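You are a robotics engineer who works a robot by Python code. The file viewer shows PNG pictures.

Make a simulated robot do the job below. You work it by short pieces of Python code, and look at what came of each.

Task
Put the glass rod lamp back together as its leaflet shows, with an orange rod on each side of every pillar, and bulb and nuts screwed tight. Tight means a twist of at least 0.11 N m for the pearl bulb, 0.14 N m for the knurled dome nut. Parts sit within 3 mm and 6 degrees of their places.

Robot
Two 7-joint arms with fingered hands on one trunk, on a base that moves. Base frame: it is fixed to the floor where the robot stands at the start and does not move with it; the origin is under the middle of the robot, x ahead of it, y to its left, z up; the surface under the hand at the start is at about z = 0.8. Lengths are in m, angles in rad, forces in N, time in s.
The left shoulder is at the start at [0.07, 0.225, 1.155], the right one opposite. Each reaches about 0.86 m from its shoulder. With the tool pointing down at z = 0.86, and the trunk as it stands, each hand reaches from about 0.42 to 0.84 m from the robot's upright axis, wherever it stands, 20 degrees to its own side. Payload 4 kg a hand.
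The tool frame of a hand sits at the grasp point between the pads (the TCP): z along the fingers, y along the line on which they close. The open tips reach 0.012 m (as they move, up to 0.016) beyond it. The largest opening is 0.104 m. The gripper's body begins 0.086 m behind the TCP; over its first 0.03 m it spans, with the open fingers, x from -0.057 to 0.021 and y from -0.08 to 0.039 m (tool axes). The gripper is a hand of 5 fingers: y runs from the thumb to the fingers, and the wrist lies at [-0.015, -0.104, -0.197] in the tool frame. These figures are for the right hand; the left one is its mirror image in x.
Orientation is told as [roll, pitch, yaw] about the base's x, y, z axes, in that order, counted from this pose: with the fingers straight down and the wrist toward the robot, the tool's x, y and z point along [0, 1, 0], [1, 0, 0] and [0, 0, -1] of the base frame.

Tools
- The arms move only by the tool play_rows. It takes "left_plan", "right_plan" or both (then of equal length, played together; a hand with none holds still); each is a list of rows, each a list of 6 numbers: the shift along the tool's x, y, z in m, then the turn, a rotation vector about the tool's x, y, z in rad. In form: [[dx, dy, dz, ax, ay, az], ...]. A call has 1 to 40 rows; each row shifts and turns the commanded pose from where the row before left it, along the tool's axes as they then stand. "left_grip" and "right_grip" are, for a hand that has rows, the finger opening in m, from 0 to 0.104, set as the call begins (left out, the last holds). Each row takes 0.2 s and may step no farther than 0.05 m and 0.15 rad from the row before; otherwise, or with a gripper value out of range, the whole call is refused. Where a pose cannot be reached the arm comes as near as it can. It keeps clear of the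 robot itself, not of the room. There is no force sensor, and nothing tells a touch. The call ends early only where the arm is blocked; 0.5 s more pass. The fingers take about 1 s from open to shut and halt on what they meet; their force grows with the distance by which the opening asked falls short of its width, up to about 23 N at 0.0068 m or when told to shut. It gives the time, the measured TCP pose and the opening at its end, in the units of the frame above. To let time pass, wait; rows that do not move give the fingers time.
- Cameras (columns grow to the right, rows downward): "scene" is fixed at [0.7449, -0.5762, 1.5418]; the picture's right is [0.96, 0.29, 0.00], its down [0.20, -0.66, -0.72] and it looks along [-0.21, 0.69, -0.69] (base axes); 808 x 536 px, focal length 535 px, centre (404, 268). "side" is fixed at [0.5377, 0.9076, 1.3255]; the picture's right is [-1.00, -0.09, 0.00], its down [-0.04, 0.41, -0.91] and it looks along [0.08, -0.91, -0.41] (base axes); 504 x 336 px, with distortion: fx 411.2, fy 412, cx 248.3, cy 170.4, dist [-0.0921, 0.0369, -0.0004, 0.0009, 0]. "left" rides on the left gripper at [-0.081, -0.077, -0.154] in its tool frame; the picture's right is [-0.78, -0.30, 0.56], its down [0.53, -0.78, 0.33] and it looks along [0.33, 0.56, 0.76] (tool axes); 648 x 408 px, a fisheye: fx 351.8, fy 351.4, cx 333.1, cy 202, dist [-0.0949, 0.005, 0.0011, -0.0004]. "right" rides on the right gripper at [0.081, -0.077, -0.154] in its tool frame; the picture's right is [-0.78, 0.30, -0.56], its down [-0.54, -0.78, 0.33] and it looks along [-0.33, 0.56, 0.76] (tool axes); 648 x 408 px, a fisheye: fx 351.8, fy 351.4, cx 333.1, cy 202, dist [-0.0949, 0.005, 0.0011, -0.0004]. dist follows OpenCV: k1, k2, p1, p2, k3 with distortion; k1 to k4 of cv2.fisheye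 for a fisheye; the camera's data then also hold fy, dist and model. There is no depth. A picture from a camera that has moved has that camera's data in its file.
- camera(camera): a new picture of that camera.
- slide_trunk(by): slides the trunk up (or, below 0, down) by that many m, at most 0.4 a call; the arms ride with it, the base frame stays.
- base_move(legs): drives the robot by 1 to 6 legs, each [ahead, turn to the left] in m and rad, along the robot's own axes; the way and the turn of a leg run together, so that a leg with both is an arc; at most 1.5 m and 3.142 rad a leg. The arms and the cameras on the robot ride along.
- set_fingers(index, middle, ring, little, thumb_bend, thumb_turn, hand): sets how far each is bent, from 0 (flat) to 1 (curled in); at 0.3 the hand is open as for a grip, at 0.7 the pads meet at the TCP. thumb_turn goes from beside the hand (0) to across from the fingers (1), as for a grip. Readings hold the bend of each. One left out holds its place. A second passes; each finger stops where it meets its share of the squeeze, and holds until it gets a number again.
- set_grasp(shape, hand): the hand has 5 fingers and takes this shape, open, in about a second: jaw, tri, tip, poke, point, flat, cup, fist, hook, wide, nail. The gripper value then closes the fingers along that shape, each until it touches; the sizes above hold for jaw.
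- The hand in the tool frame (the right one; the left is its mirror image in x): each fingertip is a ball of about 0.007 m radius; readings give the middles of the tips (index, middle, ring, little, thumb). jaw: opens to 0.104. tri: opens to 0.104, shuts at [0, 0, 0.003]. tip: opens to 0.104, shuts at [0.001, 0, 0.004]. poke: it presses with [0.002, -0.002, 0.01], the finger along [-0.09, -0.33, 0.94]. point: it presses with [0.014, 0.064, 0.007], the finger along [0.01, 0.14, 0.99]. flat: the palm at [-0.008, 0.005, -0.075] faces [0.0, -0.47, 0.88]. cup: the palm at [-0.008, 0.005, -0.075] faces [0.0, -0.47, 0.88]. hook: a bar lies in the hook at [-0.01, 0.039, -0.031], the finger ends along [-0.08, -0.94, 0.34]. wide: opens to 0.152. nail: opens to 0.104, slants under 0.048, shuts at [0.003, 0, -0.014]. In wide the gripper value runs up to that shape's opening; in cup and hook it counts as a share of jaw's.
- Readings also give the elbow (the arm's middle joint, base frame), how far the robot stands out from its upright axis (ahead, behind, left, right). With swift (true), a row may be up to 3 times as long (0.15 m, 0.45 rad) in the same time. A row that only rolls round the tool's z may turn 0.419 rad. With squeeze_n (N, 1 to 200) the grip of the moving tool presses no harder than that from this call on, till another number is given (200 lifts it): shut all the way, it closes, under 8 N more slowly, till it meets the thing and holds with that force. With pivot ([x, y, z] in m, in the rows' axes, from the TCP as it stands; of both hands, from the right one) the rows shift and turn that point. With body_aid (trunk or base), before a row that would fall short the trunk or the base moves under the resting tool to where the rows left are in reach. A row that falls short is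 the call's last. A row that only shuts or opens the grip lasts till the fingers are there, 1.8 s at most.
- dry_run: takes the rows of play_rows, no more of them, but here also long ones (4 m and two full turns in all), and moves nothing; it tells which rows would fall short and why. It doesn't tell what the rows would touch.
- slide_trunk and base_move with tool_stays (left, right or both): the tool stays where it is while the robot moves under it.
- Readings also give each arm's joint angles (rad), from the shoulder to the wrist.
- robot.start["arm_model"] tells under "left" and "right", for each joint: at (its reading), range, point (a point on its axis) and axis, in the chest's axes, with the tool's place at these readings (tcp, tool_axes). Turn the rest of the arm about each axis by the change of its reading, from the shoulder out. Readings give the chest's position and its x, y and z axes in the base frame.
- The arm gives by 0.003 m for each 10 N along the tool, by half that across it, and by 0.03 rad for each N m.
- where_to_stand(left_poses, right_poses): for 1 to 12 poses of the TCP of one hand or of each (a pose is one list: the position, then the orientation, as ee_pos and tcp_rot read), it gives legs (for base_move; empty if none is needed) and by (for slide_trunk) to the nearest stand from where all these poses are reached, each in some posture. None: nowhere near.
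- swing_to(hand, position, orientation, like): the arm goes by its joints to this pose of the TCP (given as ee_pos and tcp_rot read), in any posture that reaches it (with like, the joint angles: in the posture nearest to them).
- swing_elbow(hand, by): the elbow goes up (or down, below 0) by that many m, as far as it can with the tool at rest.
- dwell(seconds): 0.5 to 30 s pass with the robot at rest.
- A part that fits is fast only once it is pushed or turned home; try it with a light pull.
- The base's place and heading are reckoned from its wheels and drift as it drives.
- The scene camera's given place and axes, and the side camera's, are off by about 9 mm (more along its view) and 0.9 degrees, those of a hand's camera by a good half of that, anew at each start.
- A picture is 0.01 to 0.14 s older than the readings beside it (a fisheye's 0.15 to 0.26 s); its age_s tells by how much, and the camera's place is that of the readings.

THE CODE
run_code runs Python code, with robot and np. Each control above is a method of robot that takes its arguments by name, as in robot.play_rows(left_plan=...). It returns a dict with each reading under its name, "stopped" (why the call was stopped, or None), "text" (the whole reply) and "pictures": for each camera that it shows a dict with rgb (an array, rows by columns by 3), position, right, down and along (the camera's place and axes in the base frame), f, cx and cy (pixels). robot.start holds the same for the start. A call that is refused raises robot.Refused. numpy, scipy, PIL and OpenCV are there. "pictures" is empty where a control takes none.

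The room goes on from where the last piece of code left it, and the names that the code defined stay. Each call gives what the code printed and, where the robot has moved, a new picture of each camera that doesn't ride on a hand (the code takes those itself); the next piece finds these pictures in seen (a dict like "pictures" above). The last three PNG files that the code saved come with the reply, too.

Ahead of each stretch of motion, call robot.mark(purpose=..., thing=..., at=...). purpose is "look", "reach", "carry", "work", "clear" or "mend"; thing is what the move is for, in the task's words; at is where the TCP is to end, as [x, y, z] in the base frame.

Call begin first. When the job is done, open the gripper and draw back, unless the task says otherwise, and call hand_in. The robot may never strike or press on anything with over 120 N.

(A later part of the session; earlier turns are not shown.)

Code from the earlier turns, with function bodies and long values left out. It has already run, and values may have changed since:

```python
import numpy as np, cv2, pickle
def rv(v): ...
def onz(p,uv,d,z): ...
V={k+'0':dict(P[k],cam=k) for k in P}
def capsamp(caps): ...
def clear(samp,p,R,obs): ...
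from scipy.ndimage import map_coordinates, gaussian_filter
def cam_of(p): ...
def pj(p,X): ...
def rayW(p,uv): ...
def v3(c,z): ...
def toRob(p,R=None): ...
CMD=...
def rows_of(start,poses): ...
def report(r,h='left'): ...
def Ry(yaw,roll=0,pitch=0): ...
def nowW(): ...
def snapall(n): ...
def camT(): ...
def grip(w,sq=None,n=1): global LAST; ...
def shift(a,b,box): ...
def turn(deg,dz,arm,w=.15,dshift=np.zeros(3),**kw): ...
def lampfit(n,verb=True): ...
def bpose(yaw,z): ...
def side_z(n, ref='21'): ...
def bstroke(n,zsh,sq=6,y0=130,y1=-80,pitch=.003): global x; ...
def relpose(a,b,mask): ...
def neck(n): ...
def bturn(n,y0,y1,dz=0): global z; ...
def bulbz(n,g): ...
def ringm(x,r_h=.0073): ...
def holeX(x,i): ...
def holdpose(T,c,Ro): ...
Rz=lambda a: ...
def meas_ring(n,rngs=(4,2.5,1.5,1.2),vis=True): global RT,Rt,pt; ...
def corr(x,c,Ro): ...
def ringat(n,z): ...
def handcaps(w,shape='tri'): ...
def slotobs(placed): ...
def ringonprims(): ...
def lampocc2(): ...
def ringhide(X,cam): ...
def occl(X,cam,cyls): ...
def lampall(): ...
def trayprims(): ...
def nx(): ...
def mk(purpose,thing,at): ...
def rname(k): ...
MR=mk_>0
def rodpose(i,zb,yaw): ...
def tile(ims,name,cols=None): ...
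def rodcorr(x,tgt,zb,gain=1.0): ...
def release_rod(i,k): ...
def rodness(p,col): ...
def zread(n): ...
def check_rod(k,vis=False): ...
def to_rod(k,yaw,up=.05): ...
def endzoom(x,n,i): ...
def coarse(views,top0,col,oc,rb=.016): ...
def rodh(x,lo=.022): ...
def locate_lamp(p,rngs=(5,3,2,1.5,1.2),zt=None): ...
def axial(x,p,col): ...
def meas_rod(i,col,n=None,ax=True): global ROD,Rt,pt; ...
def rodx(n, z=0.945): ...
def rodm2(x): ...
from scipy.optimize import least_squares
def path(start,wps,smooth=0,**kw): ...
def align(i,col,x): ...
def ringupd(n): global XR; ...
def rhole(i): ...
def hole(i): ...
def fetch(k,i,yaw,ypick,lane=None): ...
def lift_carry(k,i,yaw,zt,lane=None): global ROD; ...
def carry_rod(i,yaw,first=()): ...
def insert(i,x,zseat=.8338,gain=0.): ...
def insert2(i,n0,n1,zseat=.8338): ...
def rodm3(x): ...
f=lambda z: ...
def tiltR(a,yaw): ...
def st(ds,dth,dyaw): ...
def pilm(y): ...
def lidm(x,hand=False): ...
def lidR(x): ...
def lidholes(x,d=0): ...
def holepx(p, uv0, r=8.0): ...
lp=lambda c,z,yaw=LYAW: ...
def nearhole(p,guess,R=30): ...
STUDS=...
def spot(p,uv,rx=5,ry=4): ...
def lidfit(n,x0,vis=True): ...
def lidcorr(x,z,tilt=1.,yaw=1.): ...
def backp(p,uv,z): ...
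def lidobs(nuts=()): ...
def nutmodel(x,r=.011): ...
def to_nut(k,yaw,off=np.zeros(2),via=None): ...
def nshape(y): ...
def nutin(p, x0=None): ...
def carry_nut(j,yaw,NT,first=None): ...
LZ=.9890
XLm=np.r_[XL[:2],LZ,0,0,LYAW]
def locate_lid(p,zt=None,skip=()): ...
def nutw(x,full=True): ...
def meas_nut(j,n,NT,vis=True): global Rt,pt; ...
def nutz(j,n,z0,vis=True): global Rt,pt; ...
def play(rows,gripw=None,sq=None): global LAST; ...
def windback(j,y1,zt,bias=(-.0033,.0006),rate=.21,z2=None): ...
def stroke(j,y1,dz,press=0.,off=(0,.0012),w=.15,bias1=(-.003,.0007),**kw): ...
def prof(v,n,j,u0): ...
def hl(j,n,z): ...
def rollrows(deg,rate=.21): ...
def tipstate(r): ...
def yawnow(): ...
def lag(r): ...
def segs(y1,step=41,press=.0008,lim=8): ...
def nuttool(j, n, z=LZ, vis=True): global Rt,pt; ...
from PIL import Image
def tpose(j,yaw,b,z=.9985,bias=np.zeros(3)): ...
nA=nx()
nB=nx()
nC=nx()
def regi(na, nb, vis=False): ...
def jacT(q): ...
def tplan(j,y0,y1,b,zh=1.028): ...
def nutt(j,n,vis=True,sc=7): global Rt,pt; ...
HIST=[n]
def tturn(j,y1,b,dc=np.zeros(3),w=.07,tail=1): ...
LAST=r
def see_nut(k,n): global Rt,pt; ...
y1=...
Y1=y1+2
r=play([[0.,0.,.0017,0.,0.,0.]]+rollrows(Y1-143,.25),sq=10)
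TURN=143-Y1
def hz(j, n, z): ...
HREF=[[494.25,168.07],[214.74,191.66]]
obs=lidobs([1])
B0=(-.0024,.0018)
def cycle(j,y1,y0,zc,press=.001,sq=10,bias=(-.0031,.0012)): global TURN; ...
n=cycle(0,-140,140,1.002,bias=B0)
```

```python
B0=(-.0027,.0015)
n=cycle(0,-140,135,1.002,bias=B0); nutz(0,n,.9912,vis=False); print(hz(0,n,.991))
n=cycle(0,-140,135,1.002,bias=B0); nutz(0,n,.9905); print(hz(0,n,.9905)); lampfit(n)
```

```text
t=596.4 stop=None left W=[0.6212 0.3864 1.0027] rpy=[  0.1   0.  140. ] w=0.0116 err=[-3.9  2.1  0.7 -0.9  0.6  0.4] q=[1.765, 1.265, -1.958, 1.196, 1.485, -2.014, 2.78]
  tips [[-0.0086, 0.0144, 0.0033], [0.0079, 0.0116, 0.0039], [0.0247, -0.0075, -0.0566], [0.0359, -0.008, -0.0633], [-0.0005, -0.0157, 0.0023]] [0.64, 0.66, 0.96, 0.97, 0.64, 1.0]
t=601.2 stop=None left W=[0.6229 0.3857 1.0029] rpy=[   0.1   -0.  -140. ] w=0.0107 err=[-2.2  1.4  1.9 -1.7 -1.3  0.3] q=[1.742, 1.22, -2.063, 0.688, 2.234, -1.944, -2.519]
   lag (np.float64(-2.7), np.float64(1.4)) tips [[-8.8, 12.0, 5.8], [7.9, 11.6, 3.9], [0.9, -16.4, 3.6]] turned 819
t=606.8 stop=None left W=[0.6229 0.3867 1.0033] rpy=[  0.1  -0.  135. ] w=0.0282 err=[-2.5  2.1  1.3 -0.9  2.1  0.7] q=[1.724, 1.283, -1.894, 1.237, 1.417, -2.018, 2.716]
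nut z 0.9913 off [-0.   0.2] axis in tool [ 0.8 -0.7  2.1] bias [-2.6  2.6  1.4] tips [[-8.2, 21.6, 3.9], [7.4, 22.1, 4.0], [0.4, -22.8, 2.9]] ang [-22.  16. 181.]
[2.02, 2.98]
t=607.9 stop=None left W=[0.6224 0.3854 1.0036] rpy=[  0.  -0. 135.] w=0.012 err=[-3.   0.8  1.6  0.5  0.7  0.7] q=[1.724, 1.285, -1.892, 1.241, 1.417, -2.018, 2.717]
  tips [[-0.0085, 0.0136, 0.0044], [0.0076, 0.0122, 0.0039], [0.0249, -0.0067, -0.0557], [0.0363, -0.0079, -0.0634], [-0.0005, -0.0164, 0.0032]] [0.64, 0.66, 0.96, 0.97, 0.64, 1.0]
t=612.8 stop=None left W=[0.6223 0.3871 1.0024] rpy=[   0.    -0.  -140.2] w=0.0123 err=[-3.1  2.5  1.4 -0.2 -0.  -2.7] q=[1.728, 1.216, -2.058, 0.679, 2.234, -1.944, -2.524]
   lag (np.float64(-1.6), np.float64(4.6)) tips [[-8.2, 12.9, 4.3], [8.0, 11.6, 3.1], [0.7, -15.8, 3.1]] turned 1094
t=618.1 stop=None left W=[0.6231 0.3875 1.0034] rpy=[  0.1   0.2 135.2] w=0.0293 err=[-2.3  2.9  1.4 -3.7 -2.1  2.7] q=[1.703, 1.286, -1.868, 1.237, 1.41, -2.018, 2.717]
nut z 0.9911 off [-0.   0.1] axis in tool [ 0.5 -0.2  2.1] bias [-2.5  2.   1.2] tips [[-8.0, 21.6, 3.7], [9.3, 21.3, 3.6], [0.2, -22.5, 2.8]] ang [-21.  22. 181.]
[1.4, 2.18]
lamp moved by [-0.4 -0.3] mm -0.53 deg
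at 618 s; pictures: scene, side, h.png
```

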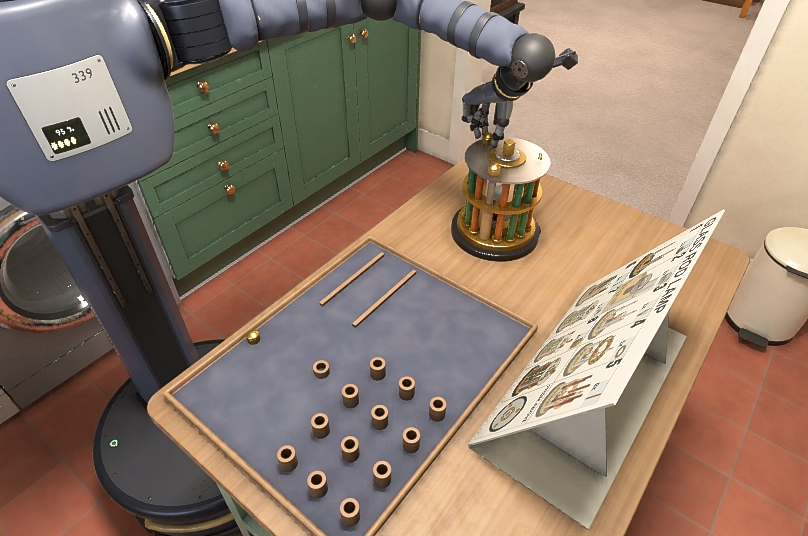

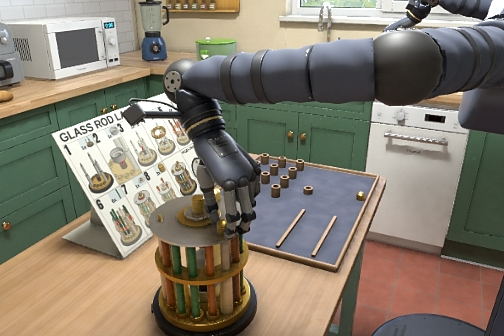

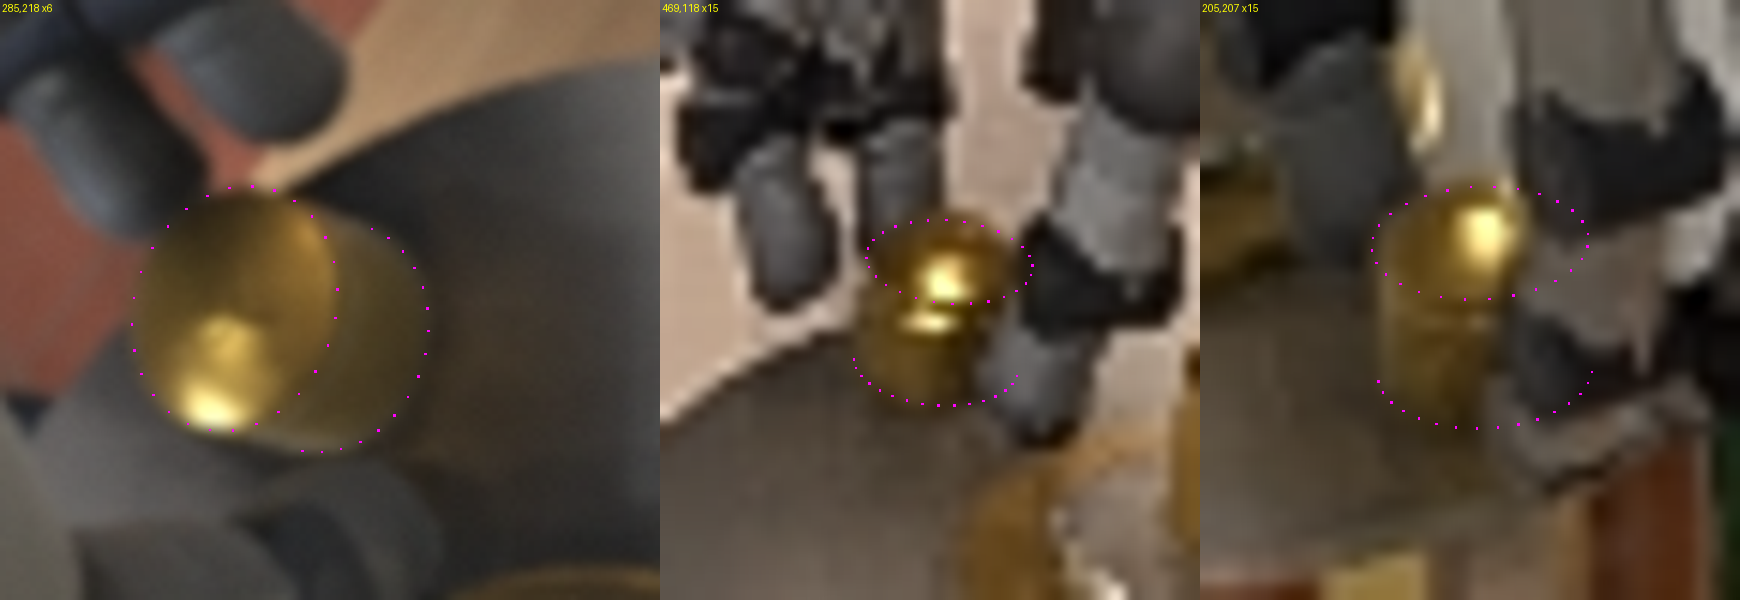

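```python
n=cycle(0,-140,128,1.0025,bias=(-.0026,.002)); nutz(0,n,.99); print(hz(0,n,.99)); lampfit(n)
```

```text
t=620.1 stop=None left W=[0.6228 0.3874 1.0032] rpy=[  0.1   0.1 135. ] w=0.0132 err=[-2.6  2.8  1.2 -2.3 -0.7  0.7] q=[1.702, 1.286, -1.868, 1.239, 1.41, -2.018, 2.717]
  tips [[-0.0088, 0.0125, 0.0038], [0.0086, 0.0118, 0.0038], [0.0246, -0.0064, -0.0634], [0.0361, -0.0077, -0.0695], [-0.0006, -0.0162, 0.0032]] [0.65, 0.67, 1.0, 1.0, 0.64, 1.0]
t=624.9 stop=None left W=[0.623  0.3871 1.0028] rpy=[   0.    -0.3 -140.1] w=0.0119 err=[-2.4  2.5  1.8 -3.4  3.8 -1.7] q=[1.723, 1.218, -2.04, 0.679, 2.225, -1.951, -2.52]
   lag (np.float64(1.6), np.float64(-0.0)) tips [[-8.7, 11.8, 4.0], [8.6, 11.8, 3.8], [-0.8, -14.7, 3.3]] turned 1369
t=630.0 stop=None left W=[0.6235 0.3865 1.0057] rpy=[  0.    0.2 128.3] w=0.0288 err=[-1.8  2.4  3.2 -3.3 -2.5  4.9] q=[1.665, 1.318, -1.801, 1.314, 1.335, -2.016, 2.639]
nut z 0.9912 off [-0.  -0.2] axis in tool [-0.6 -0.4  4.3] bias [-3.3  2.   3.1] tips [[-8.9, 20.5, 4.5], [8.3, 21.0, 4.2], [0.3, -23.6, 2.8]] ang [-22.  23. 178.]
[0.05, 1.75]
lamp moved by [-0.5 -0.3] mm -0.56 deg
at 630 s; pictures: scene, side, h.png
```

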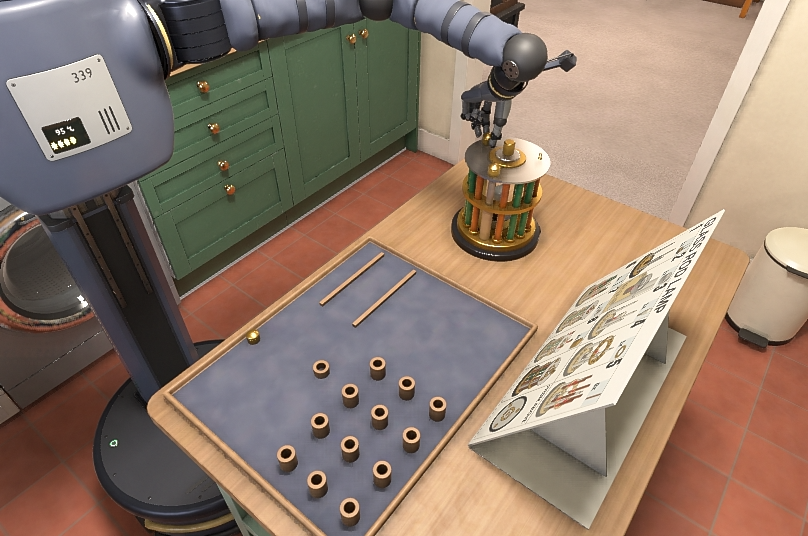

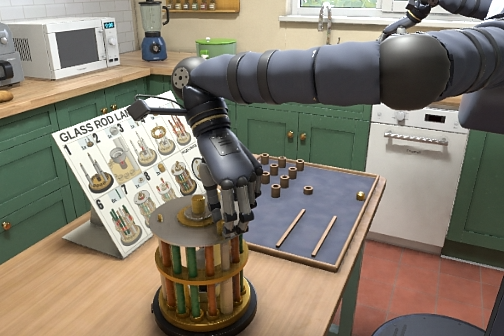

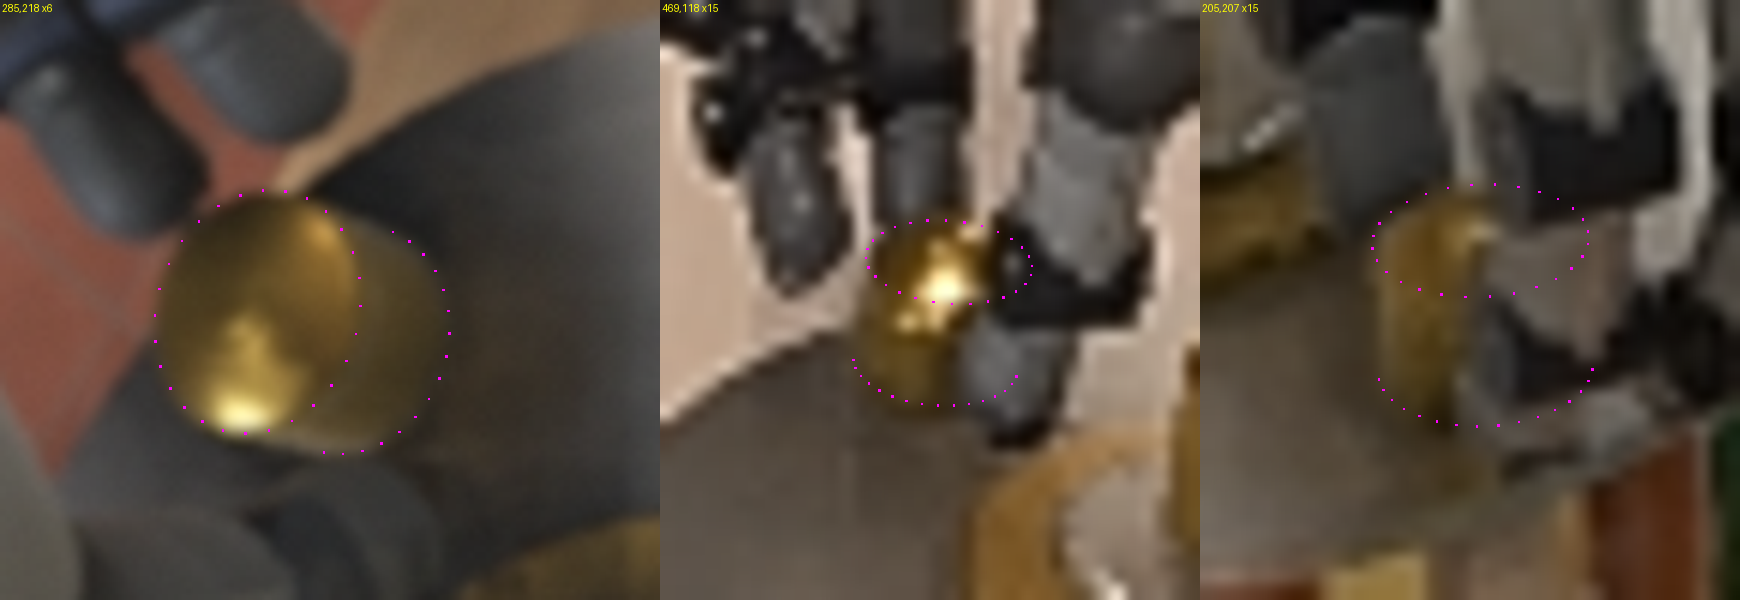

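```python
def segs(y1,step=30,first=110,lim=(7.5,11.5)):
    global TURN
    k=0; e0=None
    while yawnow()>y1+1:
        d=max(-(first if k==0 else step),y1-yawnow()); r=play(rollrows(d,.25)); k+=1; TURN-=d
        l=lag(r); T=tipstate(r); print('   turned',round(TURN),'yaw',round(yawnow()),'lag',np.array(l),T)
        if l[0]>lim[0] or l[1]>lim[1] or T[1][0]>12.5: return True
    return False
play([[0.,0.,.0012,0.,0.,0.],[0.,0.,.0012,0.,0.,0.]]); grip(0,10)
ok=segs(-135); n=nx(); snapall(n); nuttool(0,n); lampfit(n); print(ok)
```

```text
t=630.7 stop=None left W=[0.622  0.3859 1.0024] rpy=[ -0.1   0.4 128.2] w=0.0288 err=[-3.3  1.8  2.3 -4.3 -4.5  3.9] q=[1.658, 1.318, -1.801, 1.314, 1.333, -2.007, 2.639]
t=632.0 stop=None left W=[0.6221 0.3864 1.002 ] rpy=[ -0.1   0.4 128.2] w=0.0159 err=[-3.2  2.3  2.  -4.3 -4.5  3.9] q=[1.658, 1.319, -1.803, 1.312, 1.333, -2.007, 2.637]
  tips [[-0.0084, 0.0129, 0.0037], [0.0087, 0.0122, 0.0023], [0.0245, -0.0063, -0.0559], [0.0363, -0.0076, -0.0638], [-0.0009, -0.0169, 0.0025]] [0.65, 0.67, 0.96, 0.97, 0.63, 1.0]
t=634.3 stop=None left W=[0.6245 0.3876 1.0021] rpy=[-0.  -0.2 17.7] w=0.0133 err=[-0.8  3.5  2.1  1.  -3.8 -5.3] q=[1.745, 1.862, -1.792, 1.878, 1.002, -1.1, 0.925]
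   turned 1479 yaw 18 lag [ 0.2 -0. ] [[-9.1, 11.8, 4.3], [9.5, 11.8, 4.2], [0.1, -16.2, 3.2]]
t=635.5 stop=None left W=[0.625  0.3879 1.0018] rpy=[  0.3  -0.5 -11.8] w=0.0137 err=[-0.3  3.8  1.8  2.8 -9.9  3.3] q=[1.716, 1.902, -1.759, 1.747, 1.426, -0.88, 0.138]
   turned 1509 yaw -12 lag [1.9 3.4] [[-9.2, 13.1, 4.3], [9.5, 12.0, 2.9], [-0.8, -15.6, 2.8]]
t=636.7 stop=None left W=[0.6247 0.3878 1.0019] rpy=[  0.3  -0.6 -41.8] w=0.0143 err=[ -0.6   3.7   1.9  -3.1 -12.2   4. ] q=[1.845, 1.84, -1.855, 1.508, 1.908, -1.012, -0.714]
   turned 1539 yaw -42 lag [4.4 6.9] [[-9.2, 13.1, 4.3], [9.1, 10.9, 3.1], [-2.2, -16.1, 3.0]]
t=638.0 stop=None left W=[0.6272 0.3863 1.0013] rpy=[  0.4  -0.6 -71.5] w=0.0137 err=[ 1.9  2.2  1.3 -7.5 -9.8  8.6] q=[1.855, 1.672, -1.92, 1.218, 2.204, -1.304, -1.349]
   turned 1569 yaw -72 lag [-6.5 11.2] [[-9.2, 13.1, 4.3], [8.4, 9.6, 2.9], [2.6, -14.9, 2.0]]
t=639.3 stop=None left W=[0.6243 0.3853 1.0024] rpy=[   0.5   -0.6 -102. ] w=0.0133 err=[ -1.    1.2   2.3 -11.7  -5.7   0.2] q=[1.766, 1.456, -1.941, 0.922, 2.321, -1.639, -1.888]
   turned 1599 yaw -102 lag [4.8 9. ] [[-9.2, 13.1, 4.3], [10.3, 10.0, 2.8], [-1.8, -16.4, 2.8]]
t=640.6 stop=None left W=[0.623  0.3841 1.0027] rpy=[   0.7   -0.2 -132. ] w=0.0135 err=[ -2.3  -0.    2.6 -11.2  -6.2  -0.3] q=[1.684, 1.272, -1.927, 0.719, 2.227, -1.909, -2.372]
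   turned 1629 yaw -132 lag [-3.7  8. ] [[-9.2, 13.1, 4.3], [8.7, 10.6, 3.0], [1.6, -16.4, 1.9]]
t=641.4 stop=None left W=[0.6227 0.3844 1.0026] rpy=[   0.4   -0.2 -135. ] w=0.0136 err=[-2.6  0.3  2.5 -7.3 -1.4  0.1] q=[1.691, 1.255, -1.953, 0.705, 2.22, -1.929, -2.423]
   turned 1632 yaw -135 lag [-3.7  8. ] [[-9.2, 13.1, 4.3], [8.7, 10.6, 3.0], [1.6, -16.4, 1.9]]
nut off stud [-1.1 -0. ] axis in tool [ 0.6 -0.2  3.3] bias [-4.3  2.2  2.2] tips [[-9.2, 13.1, 4.3], [8.7, 10.6, 3.0], [1.6, -16.4, 1.9]] ang [-36.  37. 176.] dist [16.5 13.5 16.2] yaw -134.72 -135.0
lamp moved by [-0.5 -0.3] mm -0.59 deg
False
at 641 s; pictures: scene, side, h.png
```

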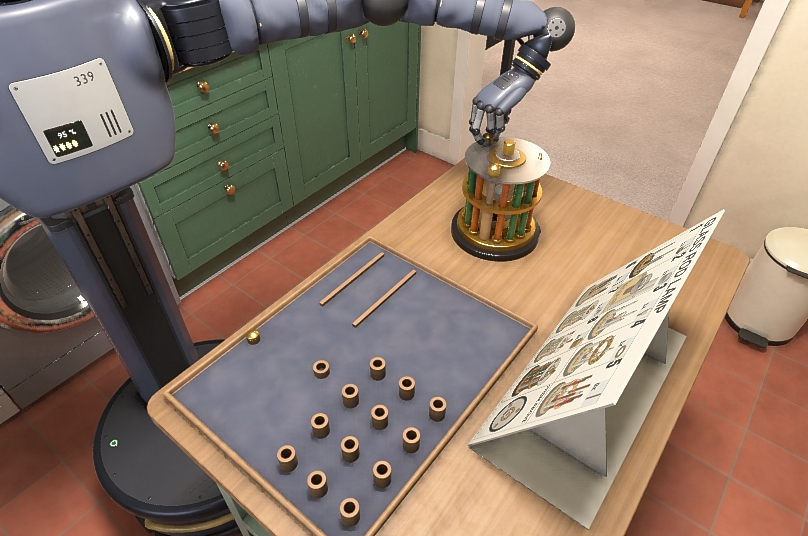

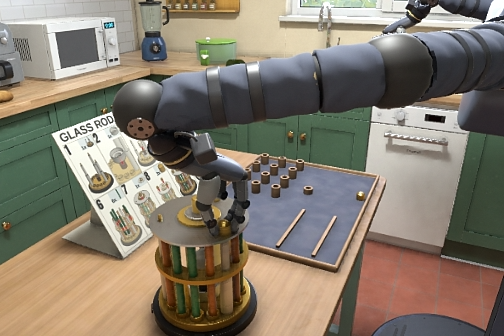

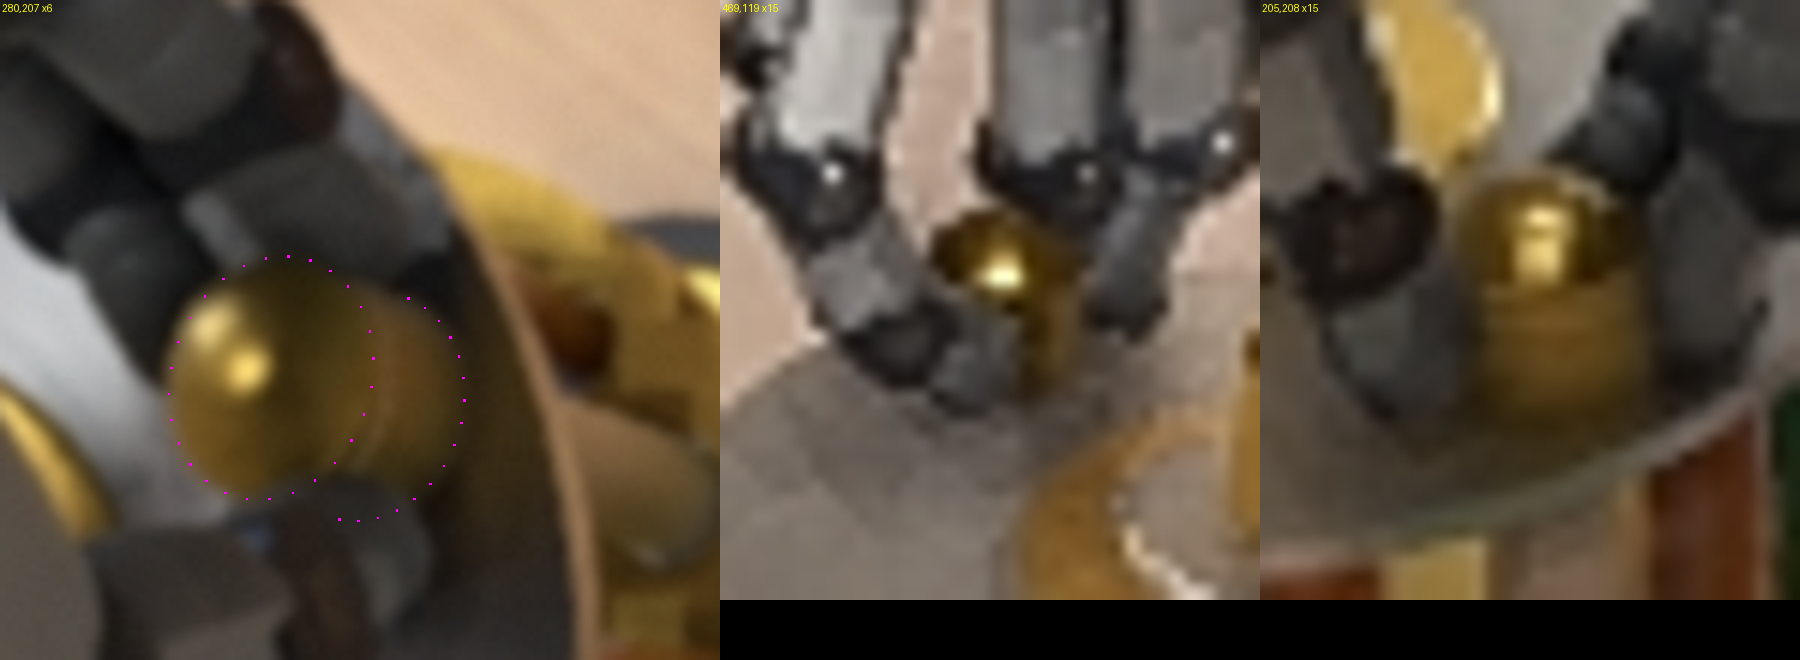

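```python
def repinch(j,y1,zc,bias,off=(-.0035,.0005),sq=200,rate=.27):
    global LAST
    pc,Rc_=nowW(); y0=yawnow(); o=np.r_[off,0]; q0=v3(STUDS[j][:2]-np.array(bias),zc+.001); q1=v3(STUDS[j][:2]-np.array(bias),zc)-Ry(y1)@o
    rows=rows_of(CMD['left'],[toRob(pc,Rc_),toRob(q0,Ry(y0))])+rollrows(y1-y0,rate)+rows_of(toRob(q0,Ry(y1)),[toRob((q0+q1)/2,Ry(y1)),toRob(q1,Ry(y1))])+[[0.]*6]
    play(rows,.031,sq); n=nx(); snapall(n); return n
n=repinch(0,-55,1.001,(-.002,.0025)); c=nuttool(0,n); print(hz(0,n,.989)); NOPEN=n
```

```text
t=645.0 stop=None left W=[0.6244 0.3877 1.0038] rpy=[  0.1  -0.  -55.1] w=0.0307 err=[-2.9  1.7  2.7  0.4 -0.8 -1.2] q=[1.77, 1.761, -1.787, 1.375, 2.072, -1.155, -1.007]
nut off stud [-0.9  0. ] axis in tool [-0.4  0.8  4.3] bias [-5.6  1.1  2.3] tips [[-9.7, 23.4, 3.7], [9.4, 23.7, 4.0], [-0.7, -23.0, 3.5]] ang [-22.  23. 181.] dist [24.4 24.9 23.8] yaw -54.84 -55.0
[0.33, 0.67]
at 645 s; pictures: scene, side, h.png
```

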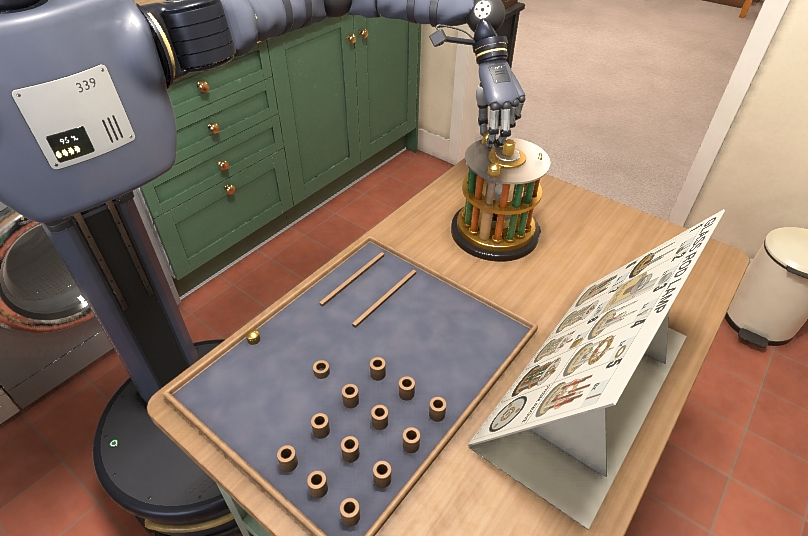

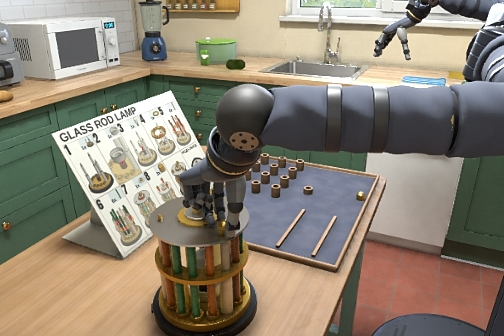

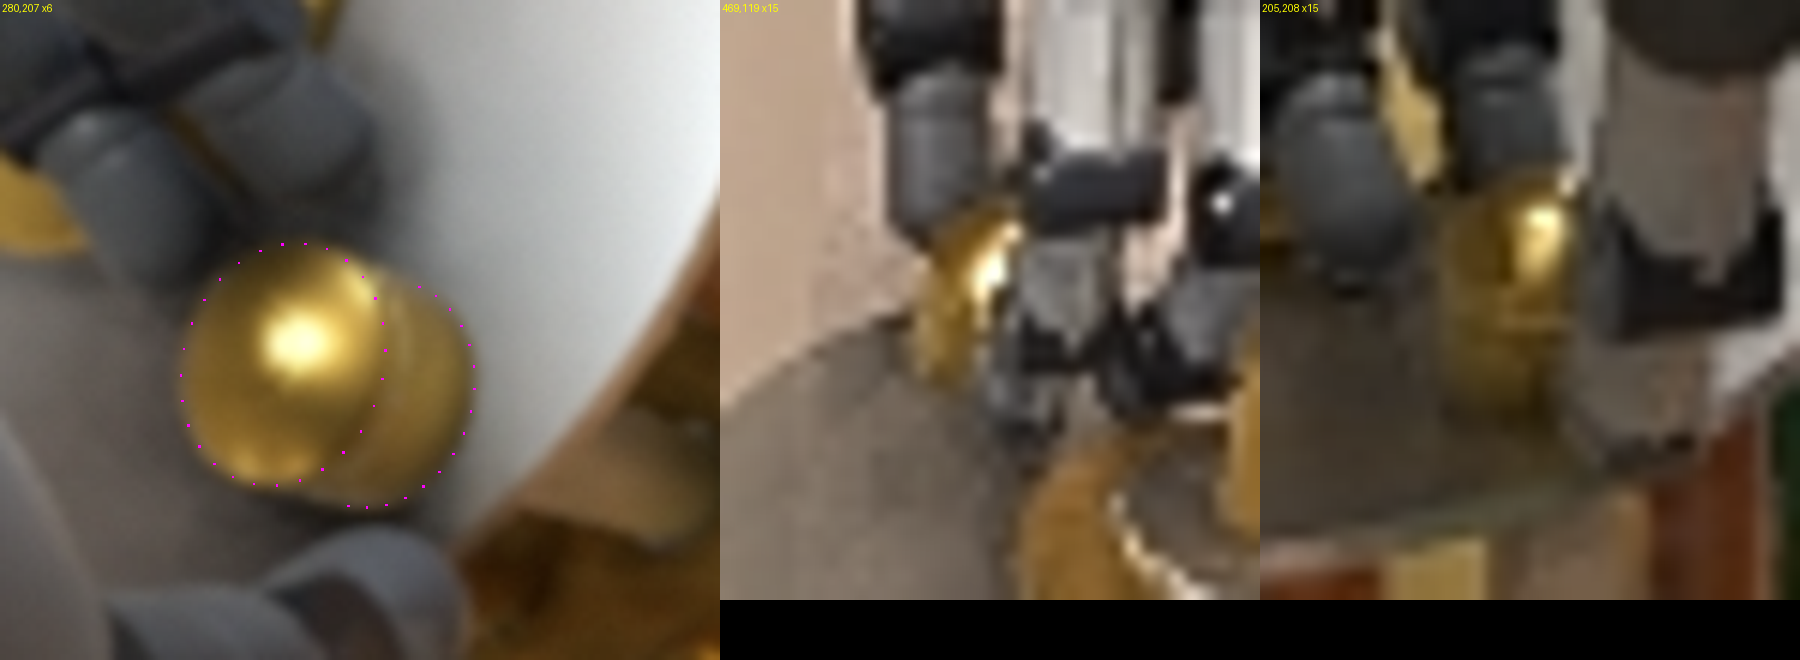

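```python
play([[.0014,0.,.0002,0,0,0],[.0014,0.,.0002,0,0,0]]); n=nx(); snapall(n); NOPEN=n
r=robot.set_fingers(index=.76,thumb_bend=.76,hand='left'); LAST=r; report(r); print(r['left_bend'],tipstate(r))
n=nx(); snapall(n); c=nuttool(0,n); lampfit(n); SER=[(n,yawnow(),r,c)]
```

```text
t=645.8 stop=None left W=[0.6271 0.3889 1.0041] rpy=[  0.1  -0.  -55.1] w=0.0307 err=[-2.5  1.3  3.4  0.4 -0.8 -1.2] q=[1.768, 1.752, -1.789, 1.358, 2.077, -1.157, -1.016]
t=647.0 stop=None left W=[0.626  0.3932 1.0033] rpy=[ -0.   -0.1 -54.8] w=0.0148 err=[-3.5  5.5  2.6 -1.  -0.6  3.8] q=[1.768, 1.756, -1.789, 1.356, 2.077, -1.157, -1.016]
[0.61, 0.58, 0.95, 0.96, 0.69, 1.0] [[-7.3, 17.8, 4.7], [9.4, 23.7, 4.0], [1.5, -10.1, 3.0]]
nut off stud [-1.3  0.8] axis in tool [-3.8  4.1  4.3] bias [-7.4  4.8  2.7] tips [[-7.3, 17.8, 4.7], [9.4, 23.7, 4.0], [1.5, -10.1, 3.0]] ang [-14.  34. 159.] dist [14.1 23.6 15.2] yaw -54.62 -55.0
lamp moved by [-0.4 -0.4] mm -0.54 deg
at 647 s; pictures: scene, side, h.png
```

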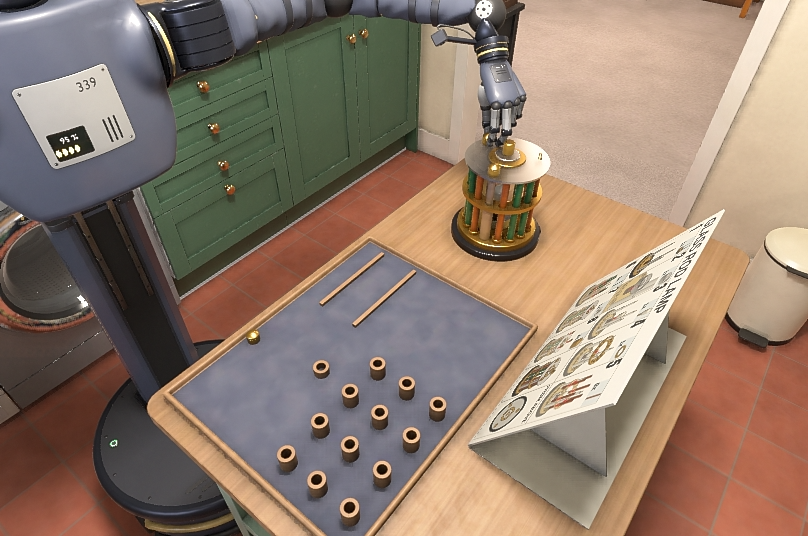

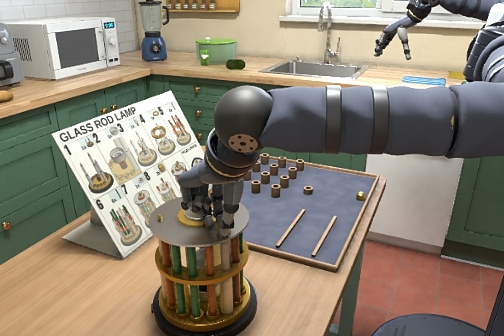

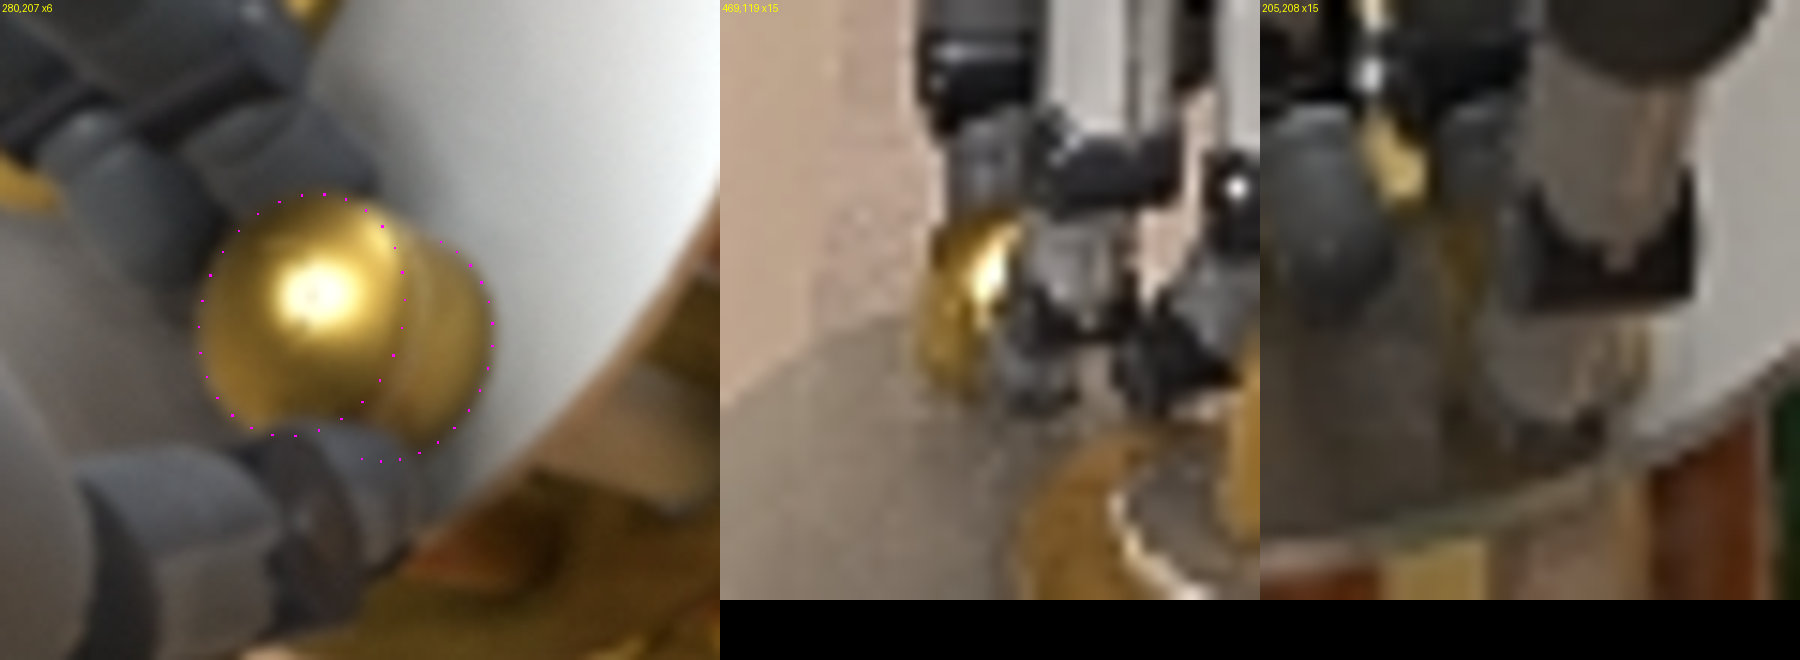

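```python
def tighten(j,y1,step=10,off=(-.0033,.0008)):
    while yawnow()>y1+1:
        r=stroke(j,max(y1,yawnow()-step),0,off=off,bias1=None,w=.11,tail=1); n=nx(); snapall(n); c=nuttool(j,n,vis=False); SER.append((n,yawnow(),r,c))
        if abs(c[0]+.0035)>.0042 or abs(r['left_fingertips'][4][0])>.0065: print('pinch is leaving'); break
    ims=[cv2.resize(V['left'+s_[0]]['rgb'][215:320,285:375],None,fx=4,fy=4,interpolation=cv2.INTER_CUBIC) for s_ in SER[-10:]]
    while len(ims)%5: ims.append(ims[0]*0)
    Image.fromarray(np.vstack([np.hstack(ims[i:i+5]) for i in range(0,len(ims),5)])).save('a.png'); lampfit(n)
tighten(0,-95)
```

```text
t=647.8 stop=None left W=[0.6266 0.3931 1.0031] rpy=[ -0.   -0.  -64.5] w=0.0153 err=[-3.4  5.8  2.4 -0.2 -0.   8.3] q=[1.768, 1.7, -1.803, 1.258, 2.159, -1.258, -1.216]
nut off stud [-0.8  1.4] axis in tool [-4.5  3.9  3.9] bias [-5.6  5.7  2.3] tips [[-7.1, 19.1, 4.3], [9.4, 23.7, 4.0], [-0.3, -10.1, 4.0]] ang [-10.  35. 163.] dist [15.5 24.2 14.6] yaw -64.47 -65.0
t=648.5 stop=None left W=[0.6267 0.3929 1.0029] rpy=[  0.1  -0.2 -74.5] w=0.0147 err=[-3.7  6.1  2.2 -3.5 -3.   7.9] q=[1.756, 1.635, -1.813, 1.157, 2.222, -1.37, -1.407]
nut off stud [-0.8  0.1] axis in tool [-5.9  8.2  3.3] bias [-4.9  8.9  1.7] tips [[-7.1, 19.1, 4.3], [9.0, 21.9, 3.8], [-1.8, -11.0, 4.4]] ang [ -6.  47. 168.] dist [11.  20.3 19.6] yaw -74.51 -75.0
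t=649.2 stop=None left W=[0.6268 0.3912 1.0028] rpy=[  0.2  -0.1 -84.8] w=0.0144 err=[-3.8  5.   2.1 -1.8 -4.2  3.4] q=[1.735, 1.564, -1.819, 1.051, 2.264, -1.487, -1.59]
nut off stud [-0.  2.] axis in tool [-4.2  5.   3.4] bias [-4.2  7.3  1.8] tips [[-7.1, 19.1, 4.3], [9.0, 21.9, 3.8], [-3.4, -9.5, 4.1]] ang [-12.  38. 177.] dist [14.4 21.5 14.5] yaw -84.57 -85.0
t=650.0 stop=None left W=[0.6288 0.3904 1.0026] rpy=[  0.5  -0.2 -94.3] w=0.0143 err=[-1.9  4.7  1.9 -4.  -8.7 12. ] q=[1.709, 1.496, -1.817, 0.956, 2.281, -1.593, -1.752]
nut off stud [0.6 3.7] axis in tool [-4.2  4.9  2.6] bias [-2.8  8.8  1. ] tips [[-6.4, 18.3, 3.8], [9.0, 21.9, 3.8], [-4.8, -11.3, 4.1]] ang [ -9.  38. 182.] dist [13.5 21.5 16.2] yaw -94.23 -95.0
lamp moved by [-0.5 -0.4] mm -0.6 deg
at 650 s; pictures: scene, side, a.png
```

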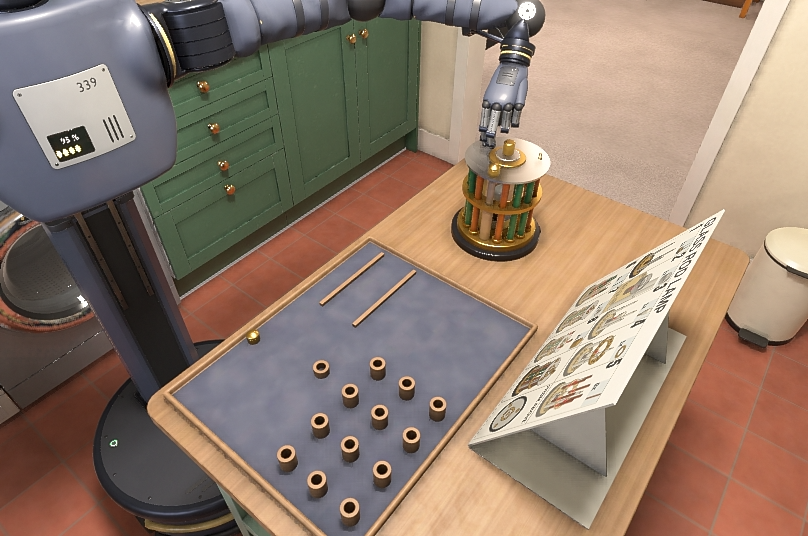

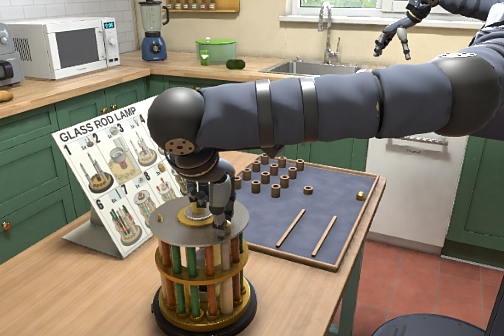

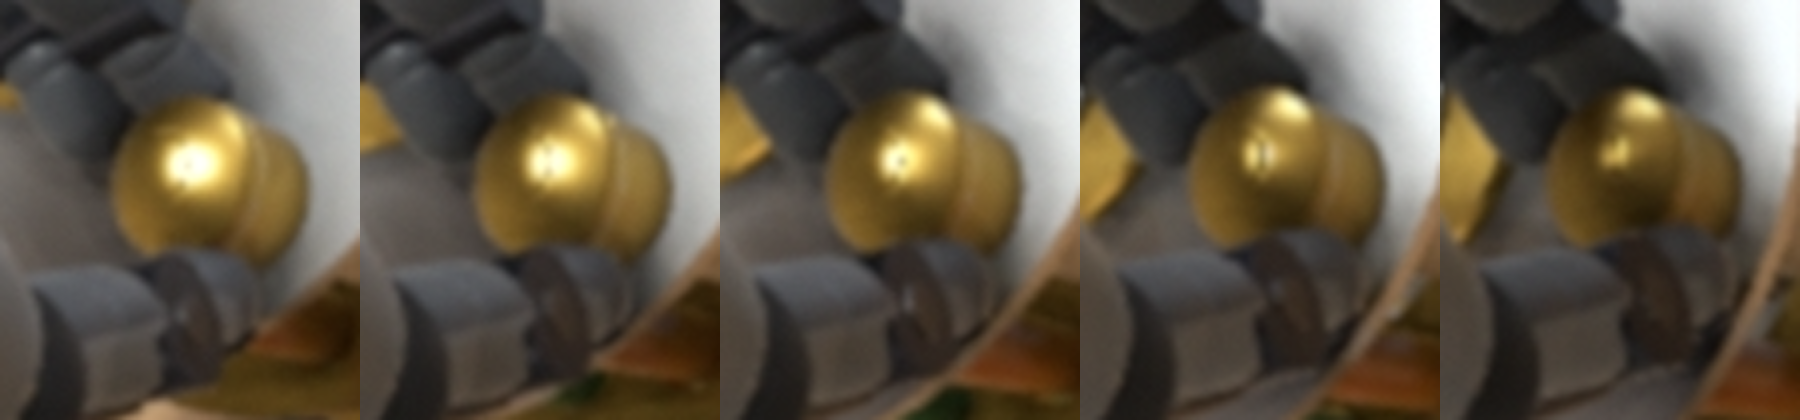

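```python
print(pj(V['left'+n],np.array([[.6,.3,.9]])), V['left'+n]['dist'], V['left'+n]['f'],V['left'+n]['fy'],V['left'+n]['cx'],V['left'+n]['cy'])
def camrays(p):
    K=np.array([[p['f'],0,p['cx']],[0,p['fy'],p['cy']],[0,0,1.]]); yy,xx=np.mgrid[:408,:648]
    a=(xx+.5-p['cx'])/p['f']; b_=(yy+.5-p['cy'])/p['fy']; td=np.hypot(a,b_); t=td.copy(); k=p['dist']
    for _ in range(15): t=td/(1+k[0]*t**2+k[1]*t**4+k[2]*t**6+k[3]*t**8)
    return np.dstack([np.sin(t)*a/td,np.sin(t)*b_/td,np.cos(t)])
RAYS=camrays(V['left'+n])
def camproj(p,X):
    r_=np.hypot(X[:,0],X[:,1]); t=np.arctan2(r_,X[:,2]); k=p['dist']; td=t*(1+k[0]*t**2+k[1]*t**4+k[2]*t**6+k[3]*t**8)
    return np.c_[p['cx']+p['f']*td*X[:,0]/r_,p['cy']+p['fy']*td*X[:,1]/r_]
c0,Rc=cam_of(V['left'+n]); print(Rc, RAYS[200,300]@Rc.T, rayW(V['left'+n],np.array([300.5,200.5])))
cor=[onz(V['scene'+n],uv,.8) if False else None for uv in ()]
def onW(p,uv,z):
    c,d=rayW(p,np.array(uv,float)); return c+d*(z-c[2])/d[2]
print([np.round(onW(V['scene'+n],uv,.8),3) for uv in ((148,402),(490,150),(748,255),(590,530),(250,530))])
Image.fromarray(np.hstack([V['left'+SER[-1][0]]['rgb'],(MR[...,None]*255*np.ones(3)).astype(np.uint8)])).save('a.png')
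```

```text
[[446.1284 181.4772]] [-0.0949  0.005   0.0011 -0.0004] 351.8 351.4 333.1 202.0
[[-0.8025 -0.0104  0.5965]
 [-0.2066  0.9428 -0.2616]
 [-0.5597 -0.3332 -0.7588]] [ 0.6683 -0.2453 -0.7022] (array([0.511 , 0.4059, 1.1525]), array([ 0.6683, -0.2453, -0.7022]))
[array([ 0.216, -0.247,  0.8  ]), array([0.597, 0.68 , 0.8  ]), array([1.192, 0.435, 0.8  ]), array([ 0.904, -0.237,  0.8  ]), array([ 0.468, -0.373,  0.8  ])]
at 650 s; pictures: a.png
```

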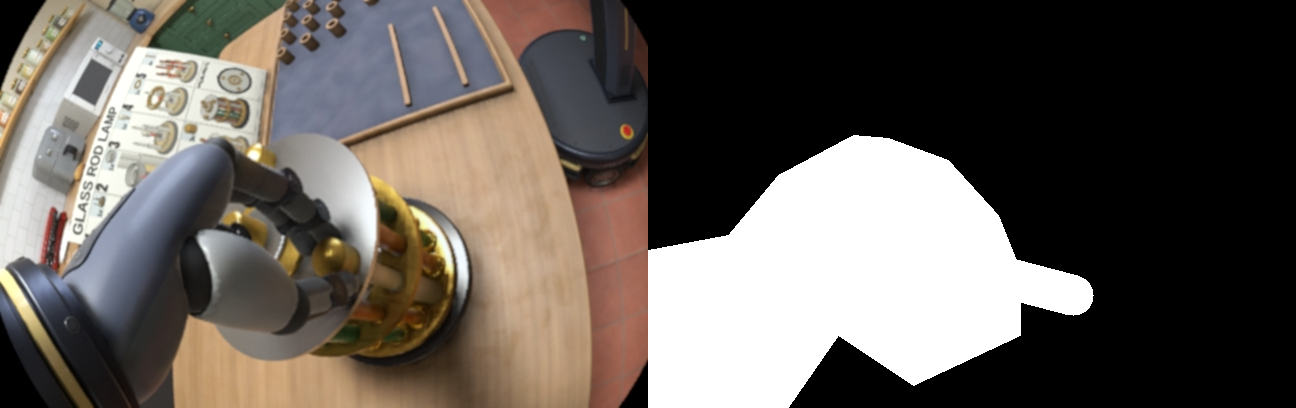

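```python
def tri2(ua,ub):
    (c1,d1),(c2,d2)=rayW(V['scene'+n],np.array(ua,float)),rayW(V['side'+n],np.array(ub,float)); t=np.linalg.lstsq(np.c_[d1,-d2],c2-c1,rcond=None)[0]; return (c1+t[0]*d1+c2+t[1]*d2)/2
LF=np.array([tri2((724,210),(48,133)),tri2((612,400),(168,92)),tri2((470,444),(218,183))]); print(np.round(LF,3))
TB=np.array([[.216,-.247],[.597,.68],[1.192,.435],[.811,-.492]])
def depth(p):
    c,R=cam_of(p); D=RAYS@R.T; out=np.full(D.shape[:2],2.0); lab=np.zeros(D.shape[:2],int)
    with np.errstate(all='ignore'):
        t=-c[2]/D[...,2]; m=(t>0)&(t<2); out[m]=t[m]
        t=(.806-c[2])/D[...,2]; X=c+t[...,None]*D; u=(X[...,:2]-TB[0])@np.linalg.inv(np.array([TB[1]-TB[0],TB[3]-TB[0]])); m=(t>0)&(u>-.01).all(2)&(u<1.01).all(2); out[m]=t[m]; lab[m]=1
        e1,e2=LF[0]-LF[1],LF[2]-LF[1]; nn=np.cross(e1,e2); t=(LF[1]-c)@nn/(D@nn); X=c+t[...,None]*D; u=(X-LF[1])@np.linalg.inv(np.array([e1,e2,nn])); m=(t>0)&(u[...,:2]>-.02).all(2)&(u[...,:2]<1.02).all(2); out[m]=t[m]; lab[m]=2
        for z,r_,l in [(.81,.097,3)]+[(z,.086,3) for z in np.arange(.82,.985,.01)]+[(LZ-.001,.085,4)]:
            t=(z-c[2])/D[...,2]; X=c+t[...,None]*D; m=(t>0)&(np.hypot(X[...,0]-XLm[0],X[...,1]-XLm[1])<r_); out[m]=t[m]; lab[m]=l
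    return out,lab
def regi(na,nb):
    pa,pb=V['left'+na],V['left'+nb]; dp,lab=depth(pa)
    def hp(p):
        g=np.log(p['rgb'].astype(np.float32).mean(2)+12); return cv2.GaussianBlur(g,(0,0),1.)-cv2.GaussianBlur(g,(0,0),5.)
    ga,gb=hp(pa),hp(pb); gy,gx=np.gradient(ga); gm=np.hypot(gx,gy)
    ok=(cv2.dilate(MR.astype(np.uint8),np.ones((21,21),np.uint8))==0)&(lab!=3)&(RAYS[...,2]>.56)&(gm>.008); ok[:8]=ok[-8:]=False; ok[:,:8]=ok[:,-8:]=False
    X=RAYS[ok]*dp[ok][:,None]; ia=ga[ok]; ct,Rt_=camT(); XT=X@Rt_.T+ct
    def res(x):
        Y=((XT-x[:3]*1e-3)@rv(x[3:]*1e-3)-ct)@Rt_; uv=camproj(pb,Y)-.5
        return map_coordinates(gb,[uv[:,1],uv[:,0]],order=1,mode='nearest')-ia
    x=np.zeros(6)
    for fs in (.05,.02,.01): s=least_squares(res,x,loss='cauchy',f_scale=fs,diff_step=None,x_scale=1.,jac=lambda x:np.array([(res(x+d)-res(x-d))/.2 for d in .1*np.eye(6)]).T,max_nfev=25); x=s.x
    print(na,nb,'hand moved (tool axes) mm',np.round(x[:3],2),'mrad',np.round(x[3:],2),'n',ok.sum(),np.bincount(lab[ok],minlength=5),'rms',round(float(np.median(np.abs(res(x)))),4)); return x
print([k for k in V if k.startswith('left')][-32:], nA,nB,nC,HIST,NOPEN,[s_[0] for s_ in SER])
regi('149','150'); regi('150','151'); regi('155','156'); regi(nA,nB); regi(nB,nC); regi(NOPEN,SER[0][0]); regi(HIST[-1],str(int(HIST[-1])+1))
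```

```text
[[ 1.013  0.172  1.07 ]
 [ 0.864 -0.215  1.065]
 [ 0.723 -0.166  0.806]]
['left155', 'left156', 'left157', 'left158', 'left159', 'left160', 'left161', 'left162', 'left163', 'left164', 'left165', 'left166', 'left167', 'left168', 'left169', 'left170', 'left171', 'left172', 'left173', 'left174', 'left175', 'left176', 'left177', 'left178', 'left179', 'left180', 'left181', 'left182', 'left183', 'left184', 'left185', 'left186'] 157 158 159 ['162', '163', '164', '165'] 181 ['182', '183', '184', '185', '186']
149 150 hand moved (tool axes) mm [-0.  0. -0.] mrad [0.01 0.01 0.  ] n 47639 [21042 16212  7872     0  2513] rms 0.0014
150 151 hand moved (tool axes) mm [-0.8  -1.13  0.17] mrad [0.22 0.52 0.73] n 47649 [20944 16250  7866     0  2589] rms 0.0045
155 156 hand moved (tool axes) mm [-1.35  0.62 -0.59] mrad [-0.45 -0.16  3.54] n 59019 [12835 20041 24698     0  1445] rms 0.0045
157 158 hand moved (tool axes) mm [ 0.49 -0.04 -1.2 ] mrad [ 3.12 -0.7  -0.09] n 60427 [12595 20436 26030     0  1366] rms 0.0039
158 159 hand moved (tool axes) mm [-0.74  0.07 -4.01] mrad [-3.89  0.65 -0.1 ] n 60133 [12506 20535 25663     0  1429] rms 0.0055
181 182 hand moved (tool axes) mm [ 1.31 -2.45  0.33] mrad [ 1.55  0.14 -2.58] n 67563 [20276 22963 19282     0  5042] rms 0.0054
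165 166 hand moved (tool axes) mm [ 3.75 -1.02  4.07] mrad [ 0.62  2.2  -2.02] n 54455 [10963 15697 25290     0  2505] rms 0.0061
at 650 s; pictures: none, as the robot has not moved
```

```python
tighten(0,-105)
```

```text
t=650.7 stop=None left W=[0.6297 0.3888 1.0031] rpy=[   0.3    0.  -104.6] w=0.0143 err=[-1.1  3.7  2.4 -0.8 -6.1  7.5] q=[1.681, 1.415, -1.813, 0.85, 2.278, -1.71, -1.923]
nut off stud [0.9 2.6] axis in tool [-3.9  5.4  3.7] bias [-2.   8.   2.1] tips [[-6.4, 18.3, 3.8], [9.0, 21.9, 3.8], [-6.7, -11.2, 3.7]] ang [-11.  38. 190.] dist [13.1 20.9 16.9] yaw -104.45 -105.0
pinch is leaving
lamp moved by [-0.4 -0.4] mm -0.5 deg
at 651 s; pictures: scene, side, a.png
```

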